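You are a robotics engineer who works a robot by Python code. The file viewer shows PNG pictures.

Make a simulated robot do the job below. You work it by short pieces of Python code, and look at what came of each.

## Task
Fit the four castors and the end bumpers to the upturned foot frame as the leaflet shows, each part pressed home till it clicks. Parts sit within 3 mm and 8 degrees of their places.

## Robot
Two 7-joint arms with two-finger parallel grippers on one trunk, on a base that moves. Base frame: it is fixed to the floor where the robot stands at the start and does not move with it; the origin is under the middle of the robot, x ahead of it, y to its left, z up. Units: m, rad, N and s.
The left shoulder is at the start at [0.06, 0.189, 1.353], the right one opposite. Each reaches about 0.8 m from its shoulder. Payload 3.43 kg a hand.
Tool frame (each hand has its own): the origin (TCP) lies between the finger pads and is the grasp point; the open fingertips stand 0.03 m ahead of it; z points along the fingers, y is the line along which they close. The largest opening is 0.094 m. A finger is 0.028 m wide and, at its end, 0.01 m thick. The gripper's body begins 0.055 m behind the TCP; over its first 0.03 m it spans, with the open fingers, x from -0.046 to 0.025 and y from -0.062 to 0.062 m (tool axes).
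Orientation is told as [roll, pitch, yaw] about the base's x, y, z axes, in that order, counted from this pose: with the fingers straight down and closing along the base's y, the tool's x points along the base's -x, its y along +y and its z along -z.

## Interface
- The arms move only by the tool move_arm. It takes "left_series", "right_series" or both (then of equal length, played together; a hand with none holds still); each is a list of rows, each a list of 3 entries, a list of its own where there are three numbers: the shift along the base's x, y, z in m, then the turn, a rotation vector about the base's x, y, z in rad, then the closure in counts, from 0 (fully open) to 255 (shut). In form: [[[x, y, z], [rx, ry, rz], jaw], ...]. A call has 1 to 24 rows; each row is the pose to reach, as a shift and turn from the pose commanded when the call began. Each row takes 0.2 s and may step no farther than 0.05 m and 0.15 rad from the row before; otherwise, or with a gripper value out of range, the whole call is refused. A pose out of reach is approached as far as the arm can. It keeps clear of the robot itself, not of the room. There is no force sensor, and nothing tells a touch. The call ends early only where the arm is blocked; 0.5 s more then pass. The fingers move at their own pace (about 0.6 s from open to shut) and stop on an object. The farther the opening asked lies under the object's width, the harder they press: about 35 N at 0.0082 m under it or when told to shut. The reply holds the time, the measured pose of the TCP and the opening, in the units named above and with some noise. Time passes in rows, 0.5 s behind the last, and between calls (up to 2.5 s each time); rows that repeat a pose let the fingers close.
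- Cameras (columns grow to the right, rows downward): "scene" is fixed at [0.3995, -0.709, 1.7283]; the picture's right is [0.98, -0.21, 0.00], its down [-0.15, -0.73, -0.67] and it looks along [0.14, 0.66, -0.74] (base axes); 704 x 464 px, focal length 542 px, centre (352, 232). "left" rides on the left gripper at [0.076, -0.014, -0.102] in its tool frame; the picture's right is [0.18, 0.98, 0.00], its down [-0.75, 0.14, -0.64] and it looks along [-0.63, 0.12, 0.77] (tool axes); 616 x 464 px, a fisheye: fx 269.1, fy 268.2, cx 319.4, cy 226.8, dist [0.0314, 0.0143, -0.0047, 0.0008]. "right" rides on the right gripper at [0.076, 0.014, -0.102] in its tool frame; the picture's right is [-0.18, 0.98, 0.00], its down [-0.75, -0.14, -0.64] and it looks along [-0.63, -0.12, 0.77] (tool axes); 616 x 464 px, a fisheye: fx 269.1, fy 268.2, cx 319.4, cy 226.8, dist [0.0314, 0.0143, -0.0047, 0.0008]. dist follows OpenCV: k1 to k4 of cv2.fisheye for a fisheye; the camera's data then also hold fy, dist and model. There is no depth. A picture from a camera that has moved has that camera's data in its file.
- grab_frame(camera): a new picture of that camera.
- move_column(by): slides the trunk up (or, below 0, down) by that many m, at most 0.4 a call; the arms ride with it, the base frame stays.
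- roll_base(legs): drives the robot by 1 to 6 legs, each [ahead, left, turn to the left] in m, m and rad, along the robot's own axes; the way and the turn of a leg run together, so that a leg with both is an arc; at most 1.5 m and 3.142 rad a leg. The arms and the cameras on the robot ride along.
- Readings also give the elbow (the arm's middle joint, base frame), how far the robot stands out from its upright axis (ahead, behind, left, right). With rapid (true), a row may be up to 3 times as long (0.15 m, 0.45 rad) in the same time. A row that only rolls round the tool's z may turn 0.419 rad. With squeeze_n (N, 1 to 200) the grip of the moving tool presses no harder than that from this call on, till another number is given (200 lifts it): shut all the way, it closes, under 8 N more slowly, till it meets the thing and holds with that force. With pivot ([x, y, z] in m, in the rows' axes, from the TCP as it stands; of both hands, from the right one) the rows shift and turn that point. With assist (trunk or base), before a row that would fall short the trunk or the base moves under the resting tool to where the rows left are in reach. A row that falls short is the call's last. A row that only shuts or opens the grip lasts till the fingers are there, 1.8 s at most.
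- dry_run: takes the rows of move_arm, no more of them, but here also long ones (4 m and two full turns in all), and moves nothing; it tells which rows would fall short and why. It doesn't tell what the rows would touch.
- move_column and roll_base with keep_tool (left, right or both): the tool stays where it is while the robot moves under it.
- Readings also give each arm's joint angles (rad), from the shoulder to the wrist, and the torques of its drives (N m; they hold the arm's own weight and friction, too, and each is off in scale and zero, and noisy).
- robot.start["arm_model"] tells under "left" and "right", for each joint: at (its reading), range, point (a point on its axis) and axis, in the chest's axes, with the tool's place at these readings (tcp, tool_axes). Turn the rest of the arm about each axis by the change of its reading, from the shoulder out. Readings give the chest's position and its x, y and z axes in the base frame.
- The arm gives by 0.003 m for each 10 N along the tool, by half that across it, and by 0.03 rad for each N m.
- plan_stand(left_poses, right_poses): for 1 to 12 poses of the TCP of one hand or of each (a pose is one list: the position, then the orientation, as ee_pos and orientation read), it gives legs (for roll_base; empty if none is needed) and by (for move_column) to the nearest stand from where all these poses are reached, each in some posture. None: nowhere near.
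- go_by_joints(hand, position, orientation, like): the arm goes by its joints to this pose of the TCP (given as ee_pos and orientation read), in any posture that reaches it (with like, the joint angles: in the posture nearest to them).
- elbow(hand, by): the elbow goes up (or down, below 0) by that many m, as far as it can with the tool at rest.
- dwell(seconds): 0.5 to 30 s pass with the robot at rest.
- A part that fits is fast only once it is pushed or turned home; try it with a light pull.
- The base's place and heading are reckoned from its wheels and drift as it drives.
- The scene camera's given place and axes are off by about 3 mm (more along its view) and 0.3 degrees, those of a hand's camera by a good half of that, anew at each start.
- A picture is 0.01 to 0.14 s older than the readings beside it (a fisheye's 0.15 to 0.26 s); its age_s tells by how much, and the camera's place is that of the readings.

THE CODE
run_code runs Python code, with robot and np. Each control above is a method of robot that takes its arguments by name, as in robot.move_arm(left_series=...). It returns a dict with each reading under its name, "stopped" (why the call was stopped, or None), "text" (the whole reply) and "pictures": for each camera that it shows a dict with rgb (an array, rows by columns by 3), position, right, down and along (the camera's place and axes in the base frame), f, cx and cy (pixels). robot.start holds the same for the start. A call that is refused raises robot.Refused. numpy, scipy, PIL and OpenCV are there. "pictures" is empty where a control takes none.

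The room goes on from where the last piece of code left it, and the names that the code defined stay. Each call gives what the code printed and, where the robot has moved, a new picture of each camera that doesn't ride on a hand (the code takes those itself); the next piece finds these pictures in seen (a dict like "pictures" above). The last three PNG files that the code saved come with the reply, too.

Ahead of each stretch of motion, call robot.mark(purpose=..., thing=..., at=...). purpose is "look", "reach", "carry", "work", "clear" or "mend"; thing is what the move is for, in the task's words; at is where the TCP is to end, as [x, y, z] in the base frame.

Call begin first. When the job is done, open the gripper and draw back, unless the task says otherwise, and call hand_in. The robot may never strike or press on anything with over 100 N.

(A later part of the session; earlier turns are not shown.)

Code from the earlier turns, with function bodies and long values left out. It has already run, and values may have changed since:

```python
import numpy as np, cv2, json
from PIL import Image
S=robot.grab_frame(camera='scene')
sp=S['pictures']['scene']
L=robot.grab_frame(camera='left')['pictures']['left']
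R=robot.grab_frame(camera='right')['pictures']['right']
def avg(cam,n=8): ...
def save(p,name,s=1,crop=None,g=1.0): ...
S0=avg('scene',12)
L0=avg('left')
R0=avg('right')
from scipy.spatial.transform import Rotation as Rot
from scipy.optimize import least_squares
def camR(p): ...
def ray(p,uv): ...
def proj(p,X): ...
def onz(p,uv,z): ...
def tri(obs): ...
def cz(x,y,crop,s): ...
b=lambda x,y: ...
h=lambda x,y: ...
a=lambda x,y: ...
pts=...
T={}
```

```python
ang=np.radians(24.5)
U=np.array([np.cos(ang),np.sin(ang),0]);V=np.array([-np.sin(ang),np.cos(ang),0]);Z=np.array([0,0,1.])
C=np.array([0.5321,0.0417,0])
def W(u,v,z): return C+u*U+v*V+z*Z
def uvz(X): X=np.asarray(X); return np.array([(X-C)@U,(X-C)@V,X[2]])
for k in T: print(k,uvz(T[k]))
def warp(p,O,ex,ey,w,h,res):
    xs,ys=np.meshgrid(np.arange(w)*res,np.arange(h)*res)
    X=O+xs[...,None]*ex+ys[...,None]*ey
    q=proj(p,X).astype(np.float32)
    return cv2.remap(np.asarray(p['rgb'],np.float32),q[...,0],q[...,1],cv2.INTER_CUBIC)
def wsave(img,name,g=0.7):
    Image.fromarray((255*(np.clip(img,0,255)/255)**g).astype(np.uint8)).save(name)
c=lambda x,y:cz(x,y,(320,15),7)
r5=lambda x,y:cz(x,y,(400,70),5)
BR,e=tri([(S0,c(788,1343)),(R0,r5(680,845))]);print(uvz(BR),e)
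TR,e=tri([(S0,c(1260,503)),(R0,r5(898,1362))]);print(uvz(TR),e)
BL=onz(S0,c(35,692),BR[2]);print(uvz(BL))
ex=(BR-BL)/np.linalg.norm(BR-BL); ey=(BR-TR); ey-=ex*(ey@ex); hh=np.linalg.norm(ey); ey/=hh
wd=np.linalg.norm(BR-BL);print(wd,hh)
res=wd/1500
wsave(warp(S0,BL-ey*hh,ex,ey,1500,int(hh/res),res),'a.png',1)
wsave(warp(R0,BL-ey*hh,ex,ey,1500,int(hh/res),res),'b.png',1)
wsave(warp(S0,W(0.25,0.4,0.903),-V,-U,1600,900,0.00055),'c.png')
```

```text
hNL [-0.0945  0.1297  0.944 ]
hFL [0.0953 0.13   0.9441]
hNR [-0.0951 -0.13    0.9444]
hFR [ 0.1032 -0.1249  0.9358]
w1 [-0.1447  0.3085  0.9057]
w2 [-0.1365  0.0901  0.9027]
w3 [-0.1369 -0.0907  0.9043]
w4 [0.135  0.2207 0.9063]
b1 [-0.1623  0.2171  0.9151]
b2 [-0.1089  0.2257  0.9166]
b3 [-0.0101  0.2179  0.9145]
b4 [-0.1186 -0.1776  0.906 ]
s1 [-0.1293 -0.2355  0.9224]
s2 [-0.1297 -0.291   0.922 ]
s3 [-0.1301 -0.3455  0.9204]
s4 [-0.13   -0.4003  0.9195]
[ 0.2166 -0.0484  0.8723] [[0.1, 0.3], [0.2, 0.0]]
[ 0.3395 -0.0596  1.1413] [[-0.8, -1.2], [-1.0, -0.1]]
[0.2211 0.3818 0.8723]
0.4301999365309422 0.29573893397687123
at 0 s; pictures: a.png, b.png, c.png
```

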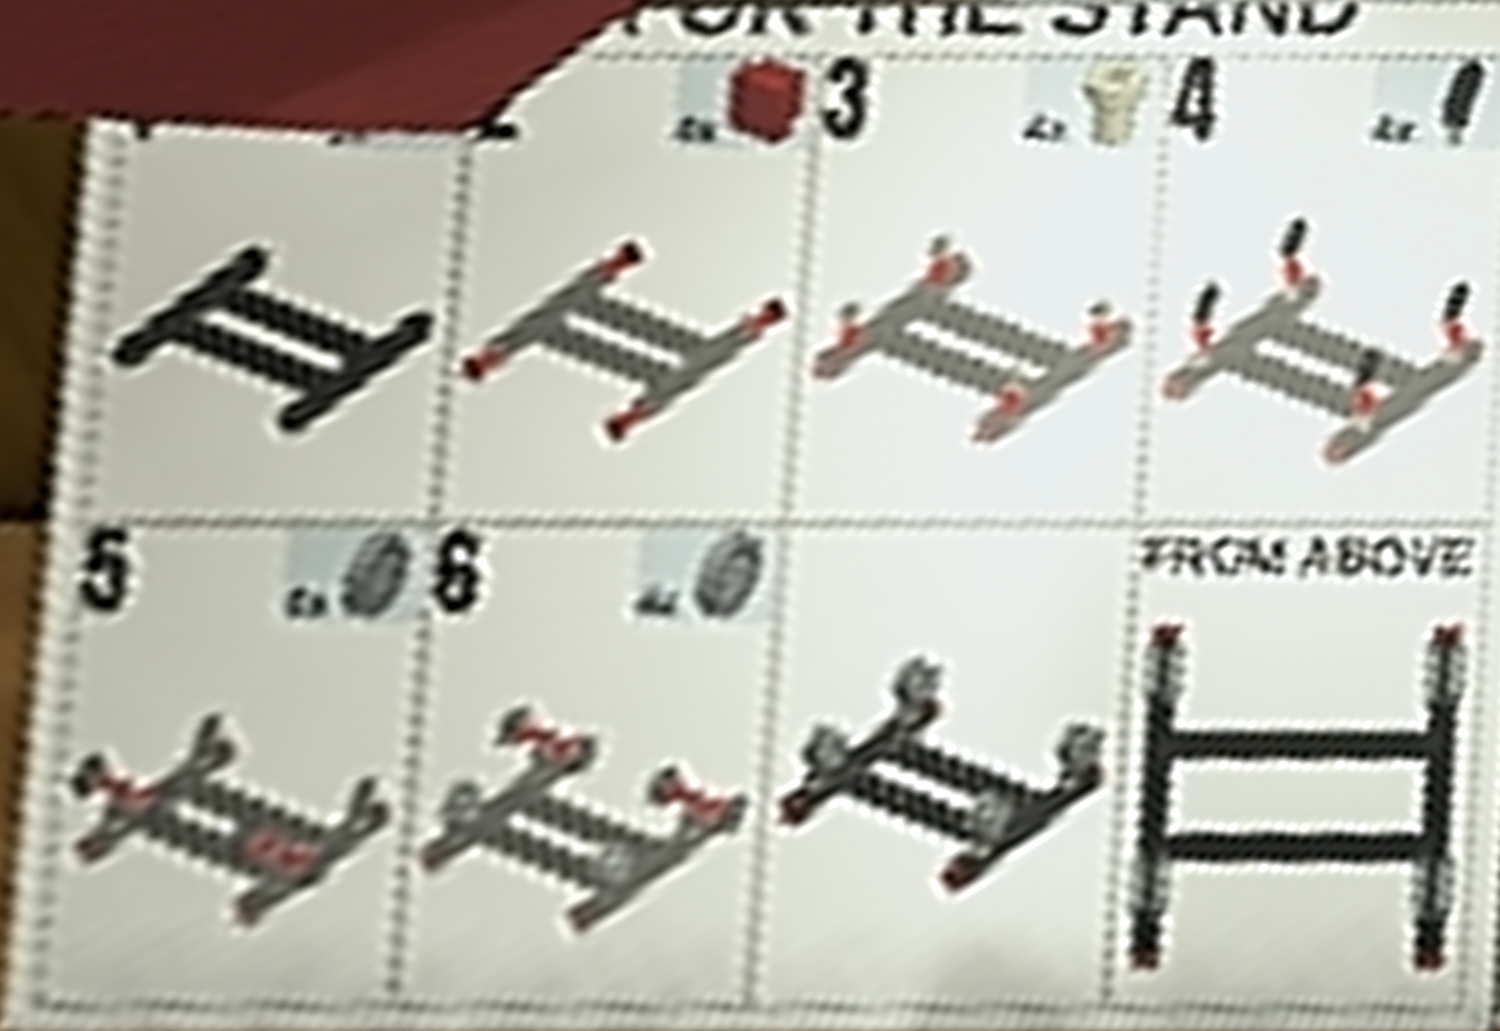

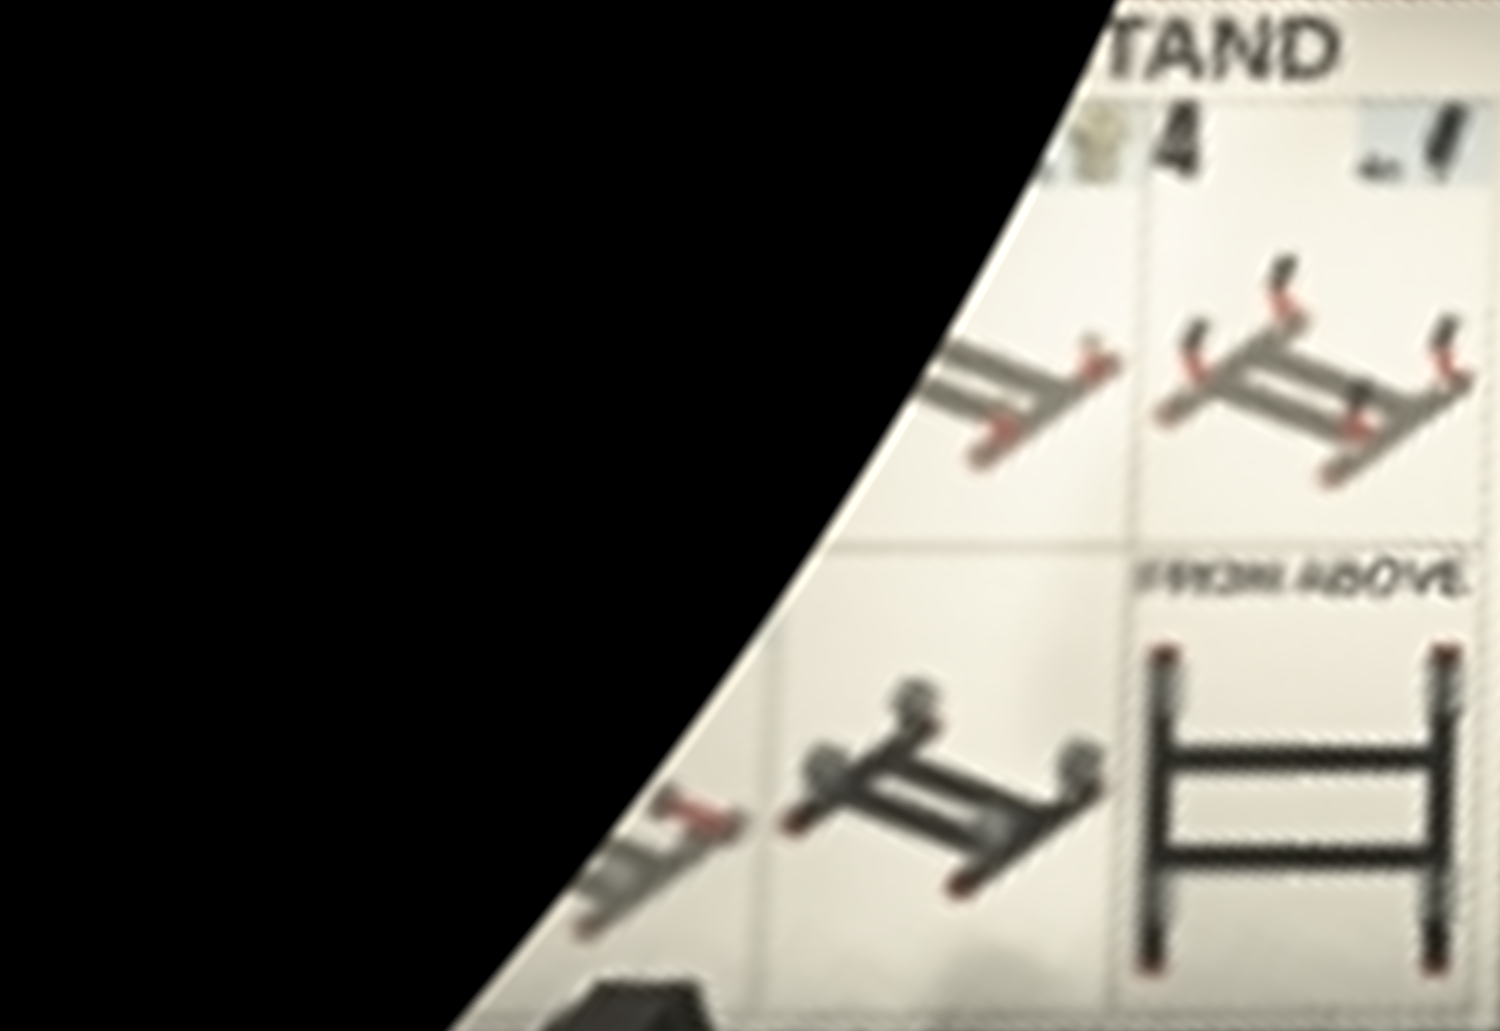

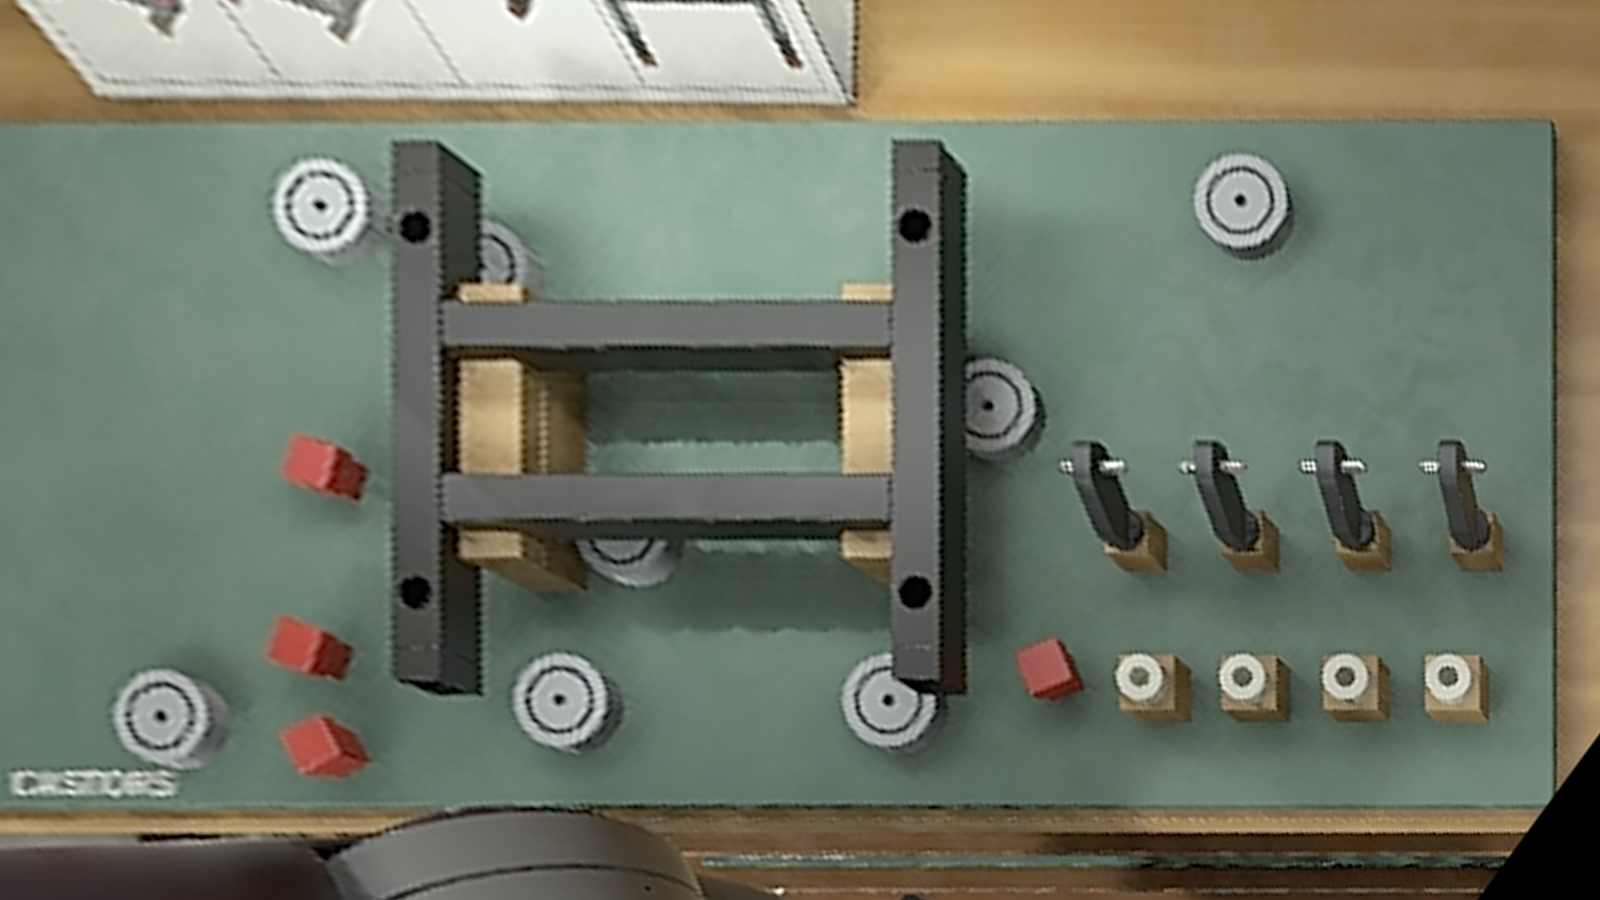

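```python
def grid(p,name,crop,s,g=0.7,step=10,pts=None,lines=None):
    a=255*(np.clip(np.asarray(p['rgb'],float),0,255)/255)**g
    a=a[crop[1]:crop[3],crop[0]:crop[2]].astype(np.float32)
    a=np.clip(cv2.resize(a,None,fx=s,fy=s,interpolation=cv2.INTER_CUBIC),0,255).astype(np.uint8)
    a=np.ascontiguousarray(a)
    f=lambda q:(int(round(((q[0]-crop[0]+0.5)*s-0.5)*8)),int(round(((q[1]-crop[1]+0.5)*s-0.5)*8)))
    if step:
        for x in range((crop[0]//step+1)*step,crop[2],step):
            X=int((x-crop[0]+0.5)*s); cv2.line(a,(X,0),(X,8),(255,255,0),1); cv2.putText(a,str(x),(X-12,20),0,0.38,(255,255,0),1)
        for y in range((crop[1]//step+1)*step,crop[3],step):
            Y=int((y-crop[1]+0.5)*s); cv2.line(a,(0,Y),(8,Y),(255,255,0),1); cv2.putText(a,str(y),(10,Y+4),0,0.38,(255,255,0),1)
    if pts is not None:
        for X in pts: cv2.circle(a,f(proj(p,X)),24,(0,255,255),1,cv2.LINE_AA,3)
    if lines is not None:
        for i,Ln in enumerate(lines):
            col=(0,255,0)
            if isinstance(Ln,tuple): Ln,col=Ln
            q=proj(p,np.array(Ln))
            for j in range(len(q)-1): cv2.line(a,f(q[j]),f(q[j+1]),col,1,cv2.LINE_AA,3)
    if name: Image.fromarray(a).save(name)
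    return a
def mosaic(ims,name,cols=2):
    h=max(i.shape[0] for i in ims);w=max(i.shape[1] for i in ims)
    rows=(len(ims)+cols-1)//cols
    M=np.zeros((rows*h,cols*w,3),np.uint8)
    for k,i in enumerate(ims): M[k//cols*h:k//cols*h+i.shape[0],k%cols*w:k%cols*w+i.shape[1]]=i
    Image.fromarray(M).save(name)
mosaic([grid(S0,None,(465,262,510,307),14),grid(S0,None,(190,155,235,200),14),grid(S0,None,(322,292,367,337),14),grid(S0,None,(210,170,255,215),14)],'a.png')
grid(S0,'b.png',(160,0,300,135),8)
grid(S0,'c.png',(80,290,290,464),6)
```

```text
at 0 s; pictures: a.png, b.png, c.png
```

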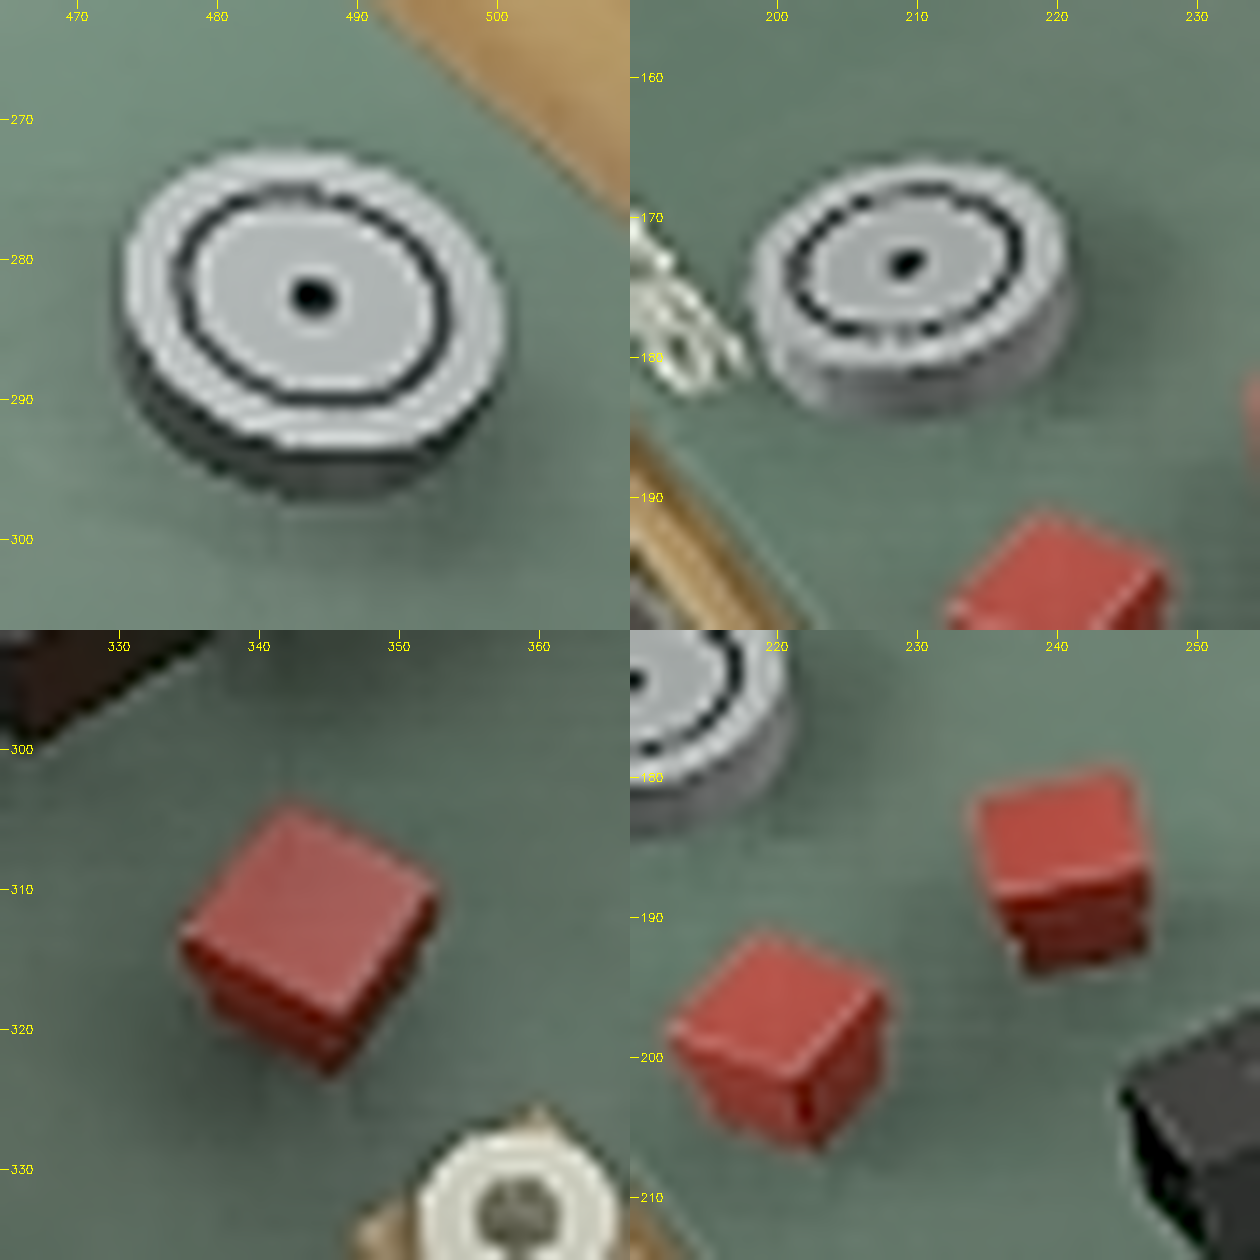

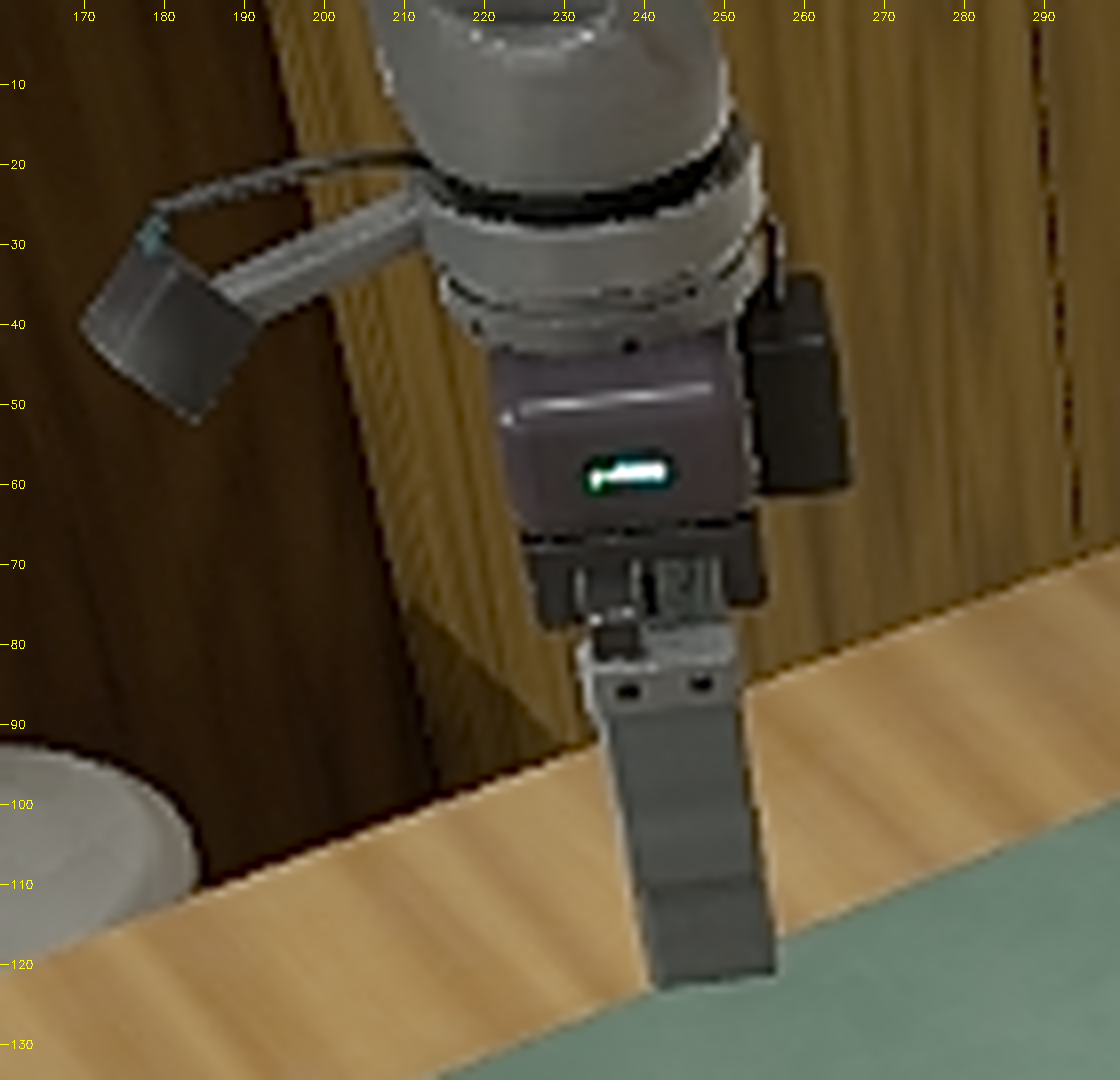

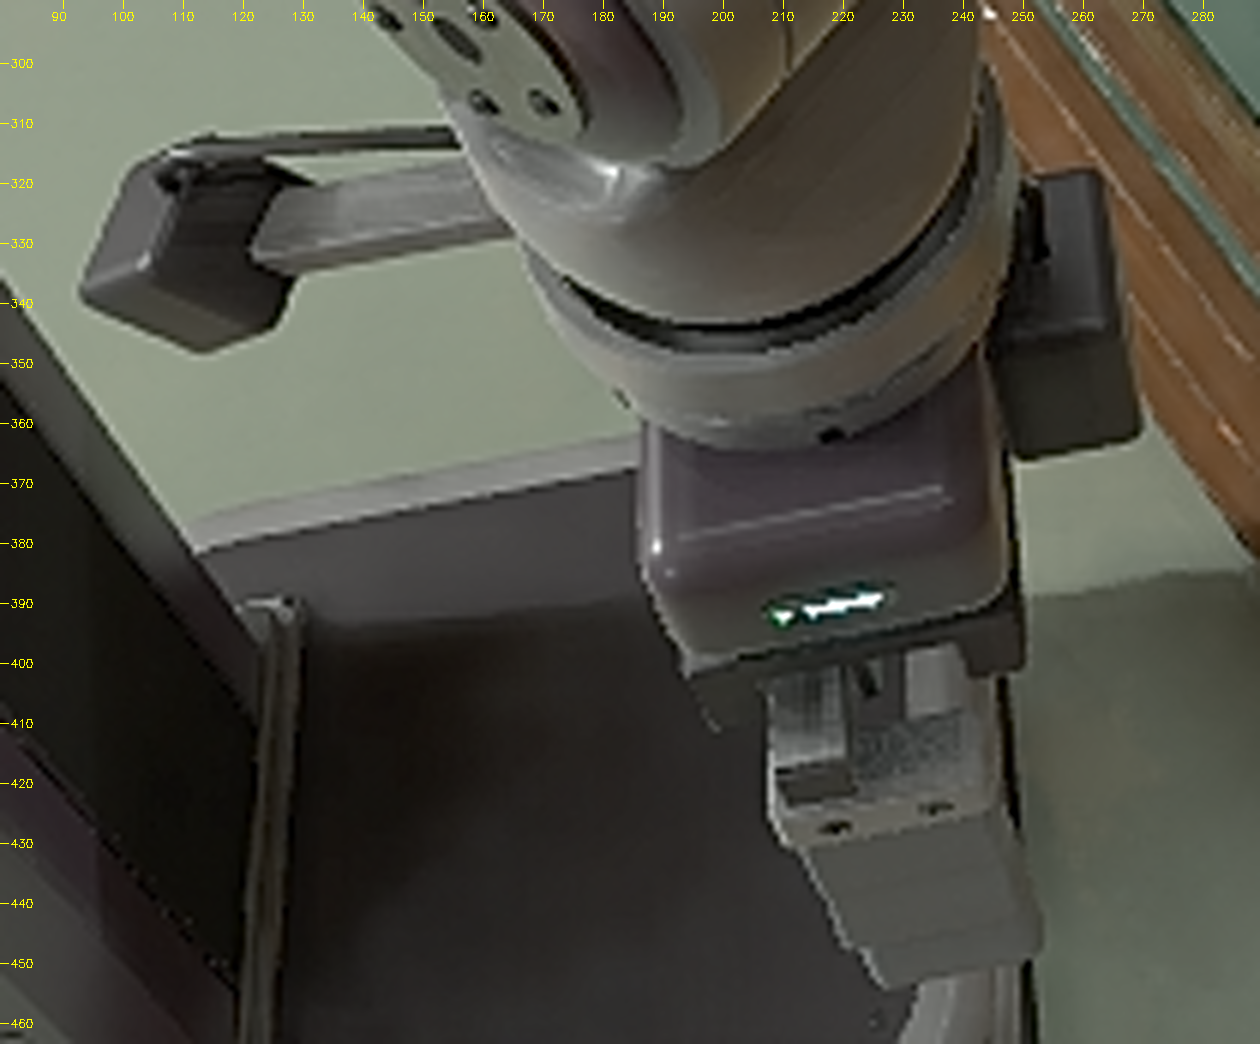

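```python
lp=np.array(robot.start['left_ee_pos'])
im=warp(S0,lp+np.array([-0.13,0,0.22]),np.array([1.,0,0]),-Z,900,1080,0.00025)
im=(255*(np.clip(im,0,255)/255)**0.7).astype(np.uint8).copy()
for x in range(-120,100,20):
    X=int((x+130)*4);cv2.line(im,(X,0),(X,1080),(255,255,0),1);cv2.putText(im,str(-x),(X+2,14),0,0.45,(255,255,0),1)
for z in range(-40,220,20):
    Y=int((220-z)*4);cv2.line(im,(0,Y),(900,Y),(255,255,0),1);cv2.putText(im,str(-z),(2,Y-2),0,0.45,(255,255,0),1)
Image.fromarray(im).save('a.png')
grid(S0,'b.png',(0,0,704,464),2,step=20)
mosaic([grid(S0,None,(395,440,440,464),14),grid(S0,None,(555,315,600,355),14),grid(S0,None,(145,125,190,165),14),grid(S0,None,(280,85,325,120),14),grid(L0,None,(20,145,65,185),14),grid(L0,None,(470,190,515,230),14),grid(R0,None,(310,185,355,225),14),grid(R0,None,(255,215,300,255),14)],'c.png',3)
```

```text
at 0 s; pictures: a.png, b.png, c.png
```

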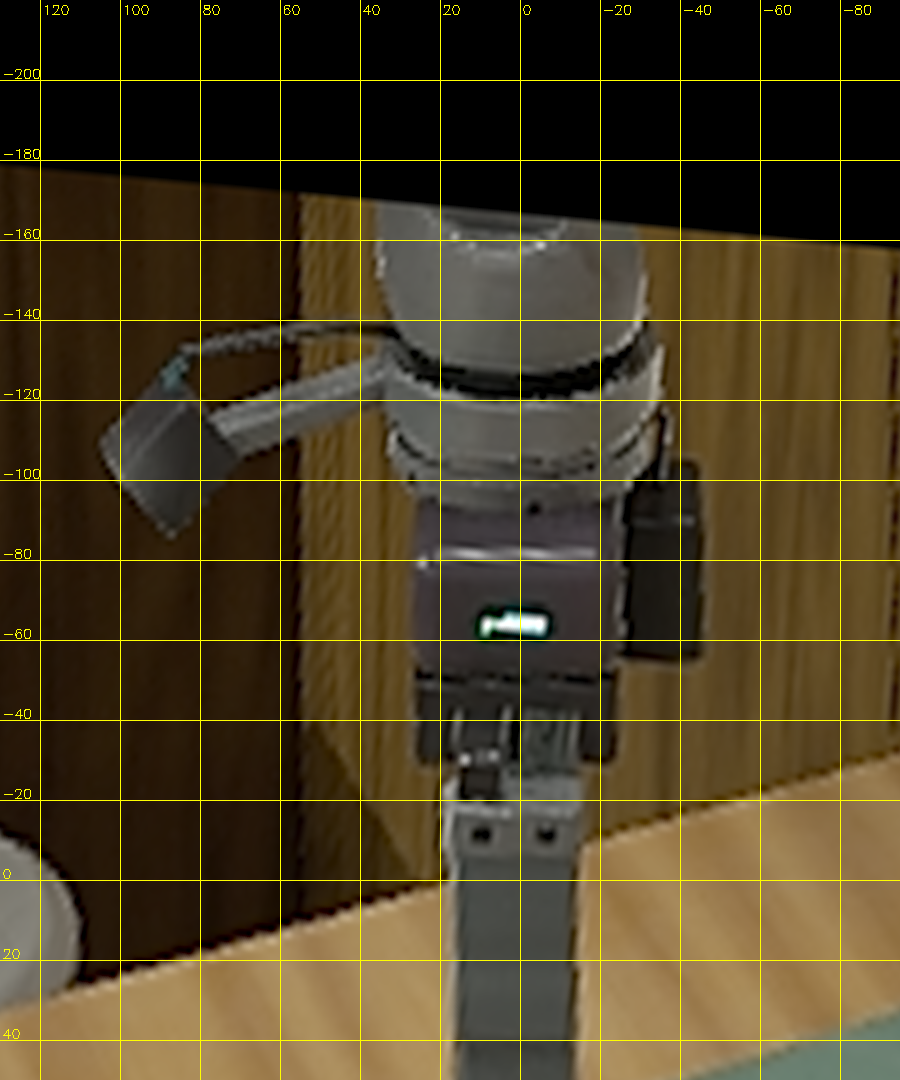

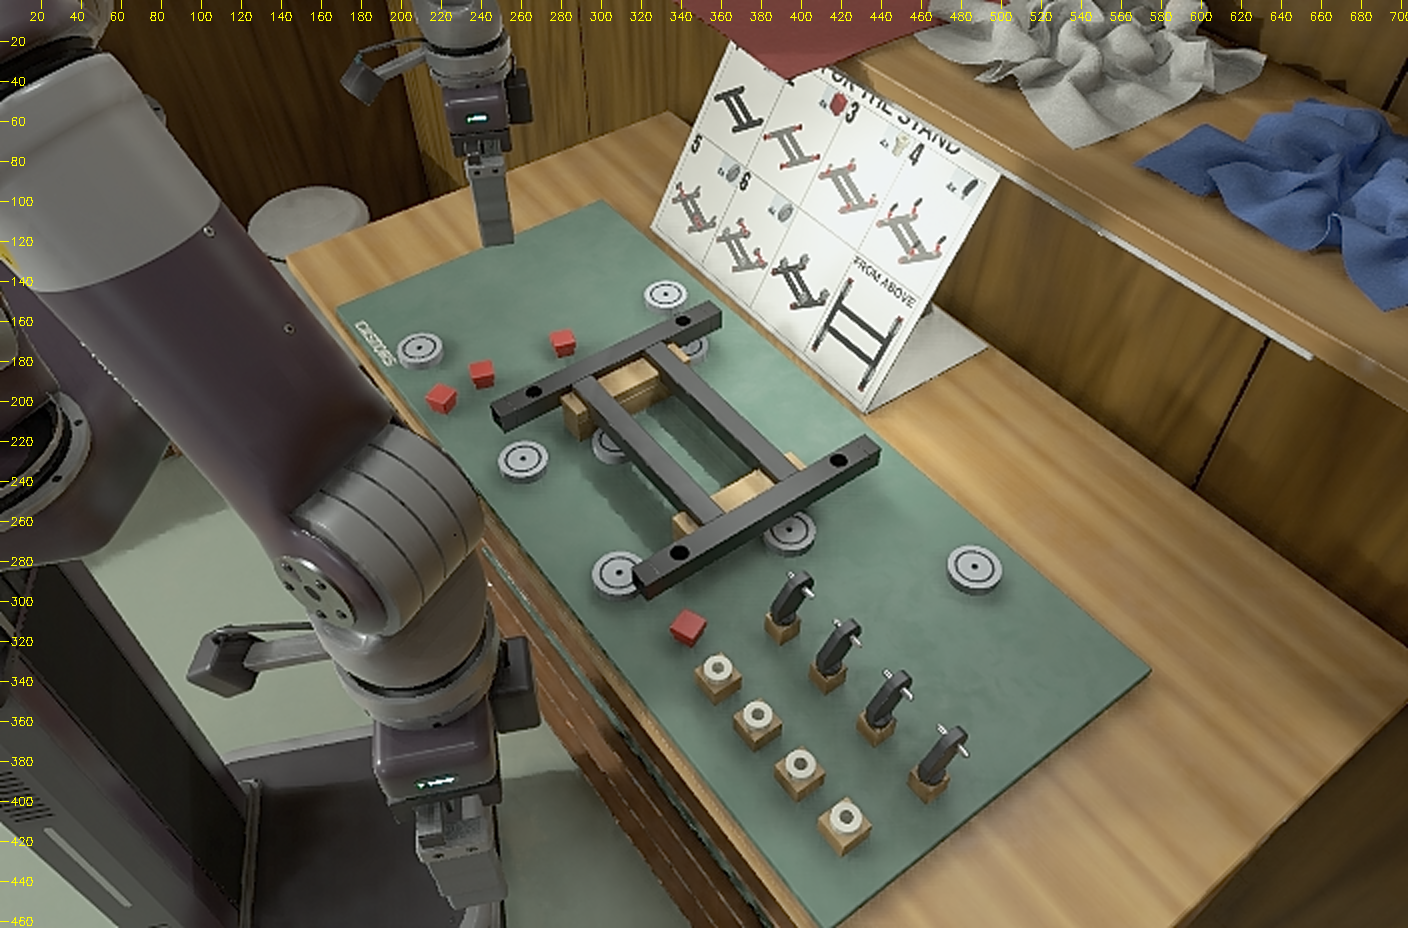

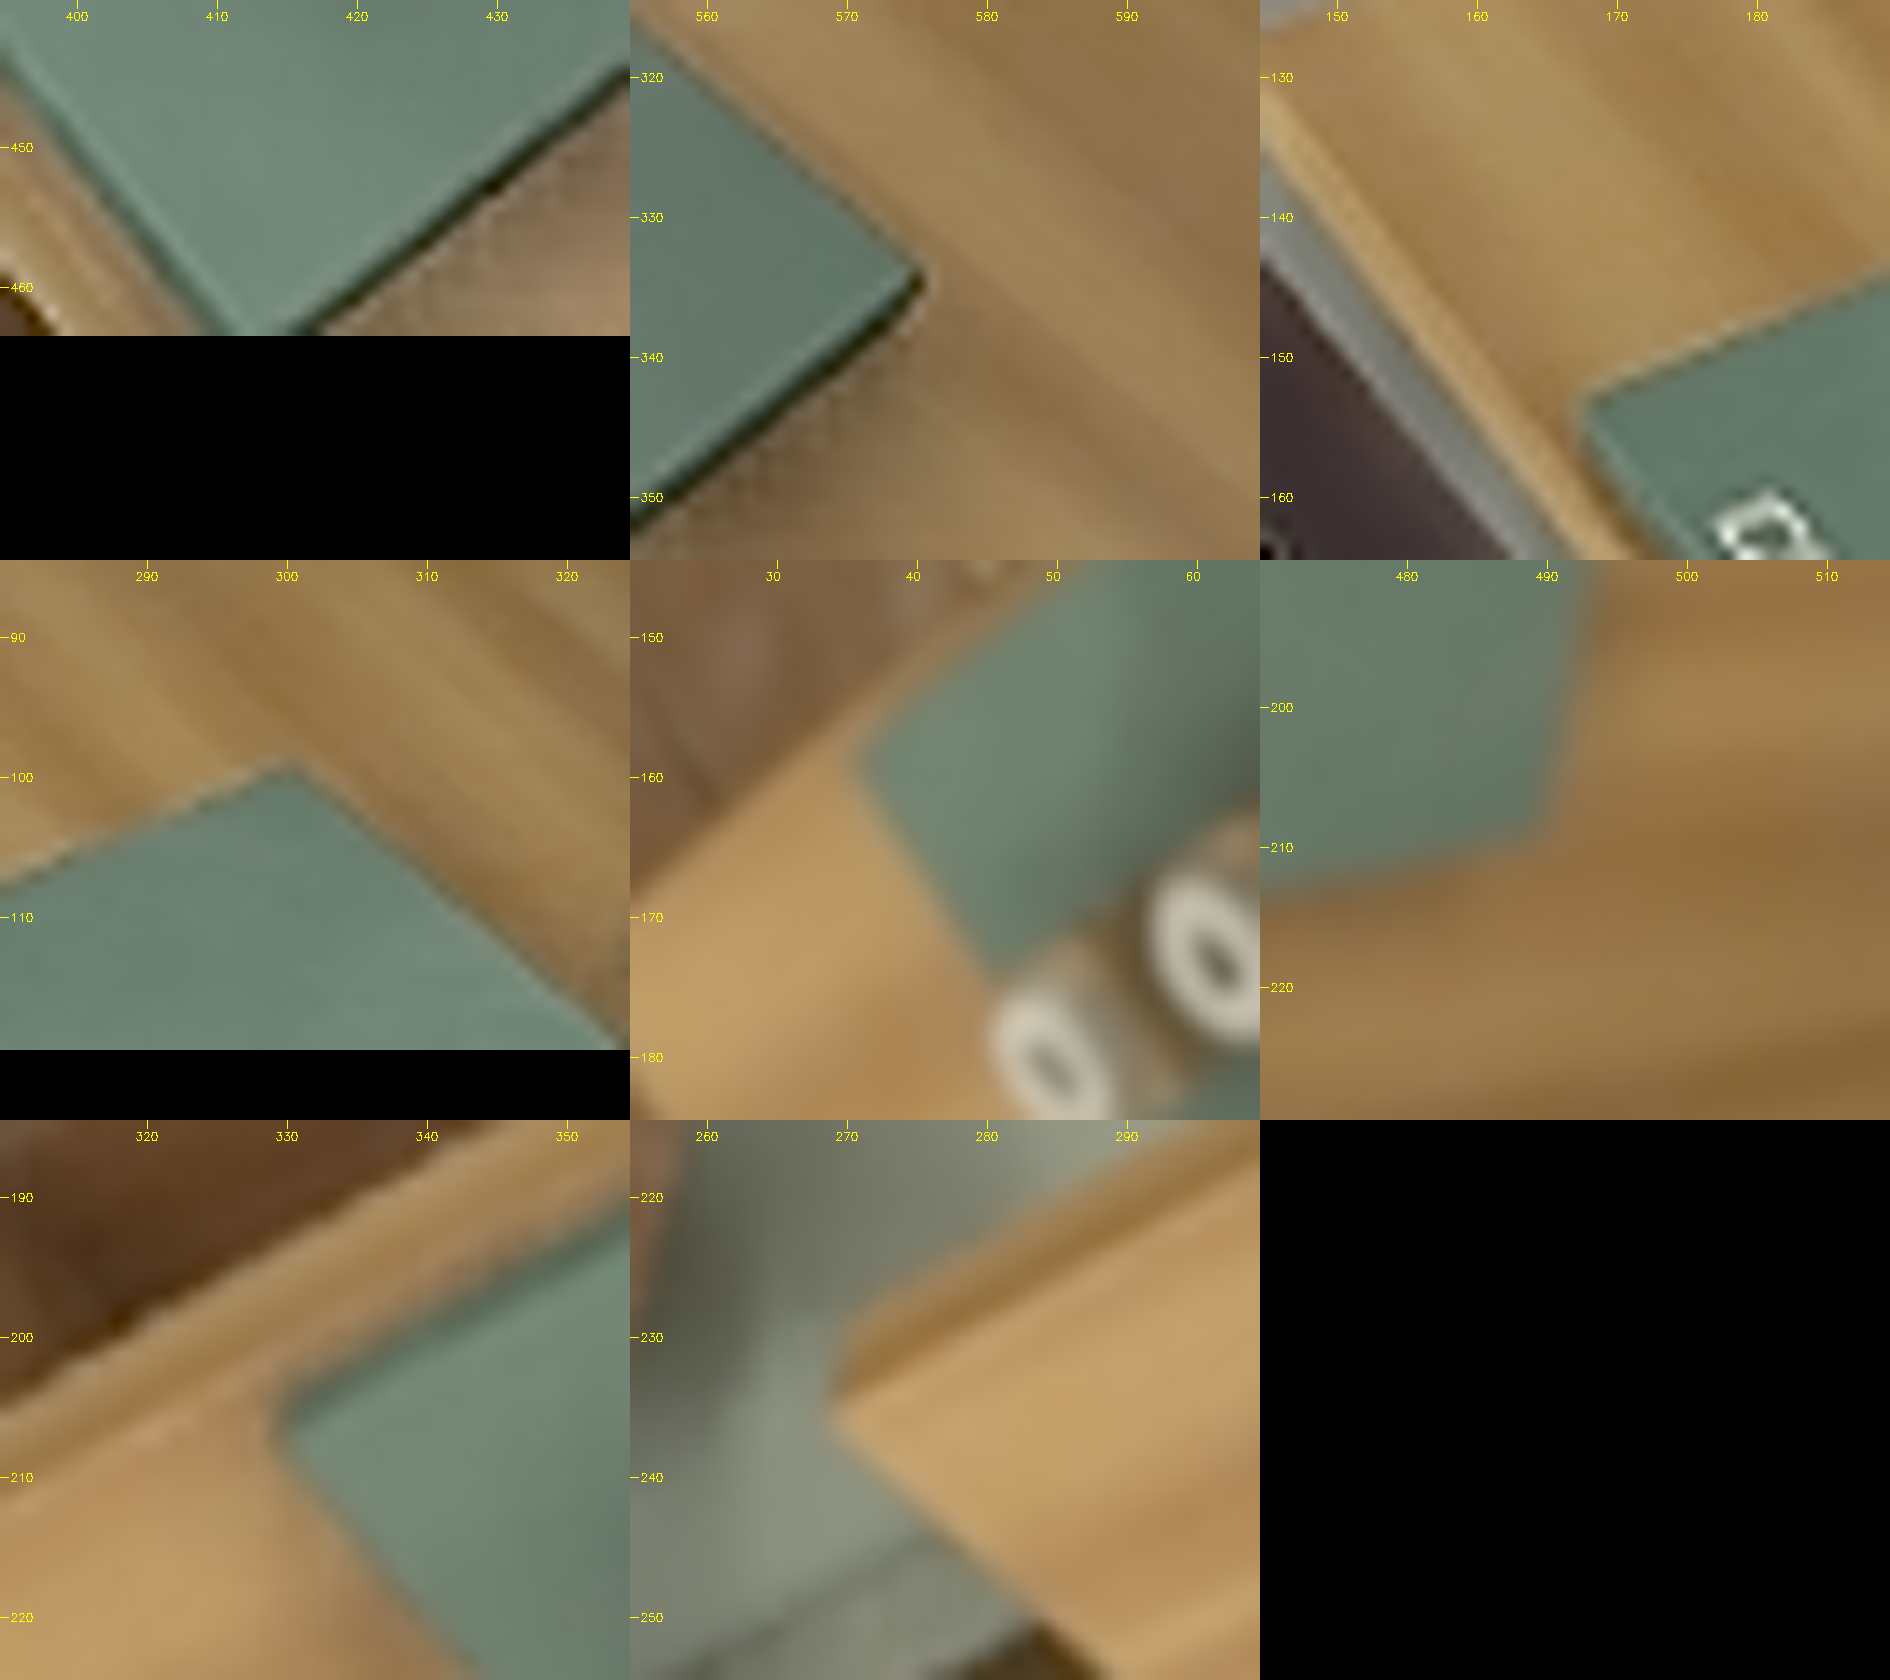

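```python
def adj(p,x):
    q=dict(p); R_=Rot.from_rotvec(x[3:6]).as_matrix()@camR(p)
    q['position']=np.array(p['position'])+x[:3]; q['right'],q['down'],q['along']=R_.T
    return q
obs={k:[({id(S0):0,id(L0):1,id(R0):2}[id(p)],uv) for p,uv in o] for k,o in pts.items()}
obs['mNR']=[(0,(413,465)),(1,(36,158)),(2,(329.3,207))]
obs['mFL']=[(0,(300.3,98.8)),(1,(490.3,209.3))]
obs['mFR']=[(0,(575,333.7))]
obs['mNL']=[(0,(167.3,153.2))]
obs['w8']=[(0,(486.8,282.6))]
obs['w7']=[(0,b(1122,723)),(2,r5(520,714))]
obs['w5']=[(2,r5(873,388))]
obs['b4']=[(0,(343.8,311.3)),(2,r5(384,507))]
names=list(obs)
grp={'h':0,'w':1,'b':2,'s':3,'m':4}
def unpack(x):
    cams=[adj(p,x[6*i:6*i+6]) for i,p in enumerate((S0,L0,R0))]
    zs=x[18:23]
    P={k:np.array([x[23+2*i],x[24+2*i],zs[grp[k[0]]]]) for i,k in enumerate(names)}
    return cams,zs,P
def resf(x):
    cams,zs,P=unpack(x); r=[]
    for k in names:
        for ci,uv in obs[k]: r+=list((proj(cams[ci],P[k])-uv)/0.35)
    for i,(sp_,sr) in enumerate([(0.003,0.005),(0.0018,0.003),(0.0018,0.003)]):
        r+=list(x[6*i:6*i+3]/sp_)+list(x[6*i+3:6*i+6]/sr)
    return np.array(r)
x0=np.r_[np.zeros(18),[0.944,0.904,0.915,0.92,0.89],np.concatenate([onz((S0,L0,R0)[obs[k][0][0]],obs[k][0][1],0.91)[:2] for k in names])]
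sol=least_squares(resf,x0,loss='soft_l1',x_scale=0.001)
cams,zs,P=unpack(sol.x);print(sol.x[:18].reshape(3,6),zs,sol.cost)
Sc,Lc,Rc=cams
for k in names: print(k,uvz(P[k]),[np.round(proj(cams[ci],P[k])-uv,1).tolist() for ci,uv in obs[k]])
```

```text
[[-0.0002  0.0007 -0.0015 -0.0007  0.0006  0.0006]
 [-0.0002  0.0005 -0.0016 -0.0016  0.0005  0.0002]
 [ 0.0003 -0.0008  0.0045 -0.0003 -0.0007 -0.0008]] [0.9452 0.9044 0.9139 0.9208 0.8897] 13.827854690917418
hNL [-0.0951  0.1297  0.9452] [[0.2, -0.1], [-0.0, 0.1], [-0.0, -0.8]]
hFL [0.0942 0.1294 0.9452] [[0.0, -0.0], [0.1, 0.1], [-0.3, -0.3]]
hNR [-0.095  -0.1301  0.9452] [[-0.0, -0.2], [-0.1, -0.3], [-0.0, 0.5]]
hFR [ 0.0952 -0.13    0.9452] [[-0.0, 0.0], [0.0, 0.1]]
w1 [-0.1455  0.3085  0.9044] [[0.0, -0.2], [-0.0, -0.0]]
w2 [-0.1368  0.0901  0.9044] [[0.1, 0.2], [-0.0, -0.1], [0.5, 0.1]]
w3 [-0.1367 -0.0905  0.9044] [[0.2, 0.1], [0.1, -0.4], [0.0, 0.1]]
w4 [0.1342 0.2209 0.9044] [[0.2, -0.1], [0.0, -0.2]]
b1 [-0.1632  0.2172  0.9139] [[-0.2, -0.1], [-0.1, 0.1]]
b2 [-0.1097  0.2262  0.9139] [[-0.2, 0.3], [0.1, 0.1]]
b3 [-0.0118  0.2178  0.9139] [[-0.6, 0.1], [-0.0, 0.3]]
b4 [-0.1214 -0.1804  0.9139] [[0.2, 0.1], [0.1, -0.1]]
s1 [-0.13   -0.2353  0.9208] [[0.2, 0.0], [0.1, -0.3]]
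s2 [-0.1303 -0.2907  0.9208] [[-0.2, 0.1], [0.1, 0.2]]
s3 [-0.13   -0.346   0.9208] [[0.0, -0.1], [0.1, -0.0], [-0.2, -0.0]]
s4 [-0.1301 -0.4008  0.9208] [[-0.3, 0.0], [-0.2, 0.2], [0.0, 0.3]]
mNR [-0.1889 -0.4509  0.8897] [[0.1, -0.1], [-0.2, 0.2], [-0.0, -0.3]]
mFL [0.19   0.4518 0.8897] [[0.1, 0.0], [0.1, -0.1]]
mFR [ 0.1914 -0.4491  0.8897] [[0.0, 0.0]]
mNL [-0.1894  0.4506  0.8897] [[-0.0, 0.0]]
w8 [ 0.137  -0.2823  0.9044] [[0.0, 0.0]]
w7 [ 0.0241 -0.1438  0.9044] [[-0.2, -0.1], [-0.1, 0.2]]
w5 [-0.0445  0.0565  0.9044] [[0.0, 0.0]]
at 0 s; pictures: none, as the robot has not moved
```

```python
def lineV(obs):
    # line parallel to V: find (u,z)
    A=[];B=[]
    for p,uv in obs:
        o,d=ray(p,uv); o2=uvz(o)[[0,2]]; d2=np.array([d@U,d[2]]); n=np.array([-d2[1],d2[0]]);n/=np.linalg.norm(n)
        A.append(n);B.append(n@o2)
    s=np.linalg.lstsq(np.array(A),np.array(B),rcond=None)[0]
    return s,np.array(A)@s-np.array(B)
print('LED',lineV([(Sc,(600,147)),(Sc,(520,98)),(Lc,h(150,830)),(Lc,h(1110,838)),(Rc,h(1130,803))]))
print('table edge',lineV([(Sc,(395,455)),(Rc,(290,223)),(Lc,(25,165.5))]))
def box(u0,u1,v0,v1,z0,z1):
    c_=[W(u,v,z) for z in (z0,z1) for u,v in ((u0,v0),(u1,v0),(u1,v1),(u0,v1))]
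    E=[(0,1),(1,2),(2,3),(3,0),(4,5),(5,6),(6,7),(7,4),(0,4),(1,5),(2,6),(3,7)]
    return [np.linspace(c_[i],c_[j],8) for i,j in E]
def circ(c_,r,e1=None,e2=None,n=40):
    e1=U if e1 is None else e1; e2=V if e2 is None else e2
    t=np.linspace(0,2*np.pi,n+1); return np.asarray(c_)+r*(np.cos(t)[:,None]*e1+np.sin(t)[:,None]*e2)
fr=[]
for sv in (1,-1):
    fr+=box(-0.14,0.14,sv*0.13-0.0125,sv*0.13+0.0125,0.920,0.945)
    fr+=box(sv*0.045-0.0125,sv*0.045+0.0125,-0.1175,0.1175,0.920,0.945)
    for su in (1,-1): fr.append(circ(W(su*0.095,sv*0.13,0.945),0.008))
wl=[circ(P[k],0.025) for k in P if k[0]=='w']
w6=onz(Sc,b(879,268),0.9044);print('w6',uvz(w6));wl+=[circ(w6,0.025),circ(w6,0.0175)]
grid(Sc,'a.png',(235,135,450,305),7,lines=fr+wl)
grid(Lc,'b.png',(215,40,400,250),6,lines=fr+wl)
for nm,uv in dict(a=b(553,391),b=b(580,382),c=b(618,424),d=b(592,436)).items(): print(nm,uvz(onz(Sc,uv,0.935)))
print('cradle foot',uvz(onz(Sc,b(602,503),0.89)))
l5=lambda x,y:cz(x,y,(200,40),5)
for o in ([(Sc,b(592,436)),(Lc,l5(315,430)),(Rc,r5(968,340))],[(Sc,b(618,424)),(Lc,l5(330,478)),(Rc,r5(972,363))],[(Sc,b(795,332)),(Lc,l5(432,750)),(Rc,r5(970,533))]):
    X,e=tri(o);print(uvz(X),e)
grid(Sc,'c.png',(375,275,495,435),9)
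```

```text
LED (array([0.1612, 1.2745]), array([ 0.0001, -0.0001,  0.0005, -0.0004, -0.0001]))
table edge (array([-0.1949,  0.8765]), array([ 0.0028, -0.0017, -0.0013]))
w6 [0.103  0.1258 0.9044]
a [-0.0716  0.1162  0.935 ]
b [-0.0597  0.1141  0.935 ]
c [-0.0601  0.0836  0.935 ]
d [-0.0725  0.084   0.935 ]
cradle foot [-0.0698  0.0878  0.89  ]
[-0.0717  0.0844  0.9346] [[0.3, -0.1], [-0.2, 0.1], [0.0, -0.4]]
[-0.0592  0.0846  0.9352] [[0.1, -0.6], [-0.0, -1.0], [-0.4, 0.3]]
[0.03   0.0854 0.9367] [[-0.0, -0.4], [0.0, -0.9], [-0.2, 0.4]]
at 0 s; pictures: a.png, b.png, c.png
```

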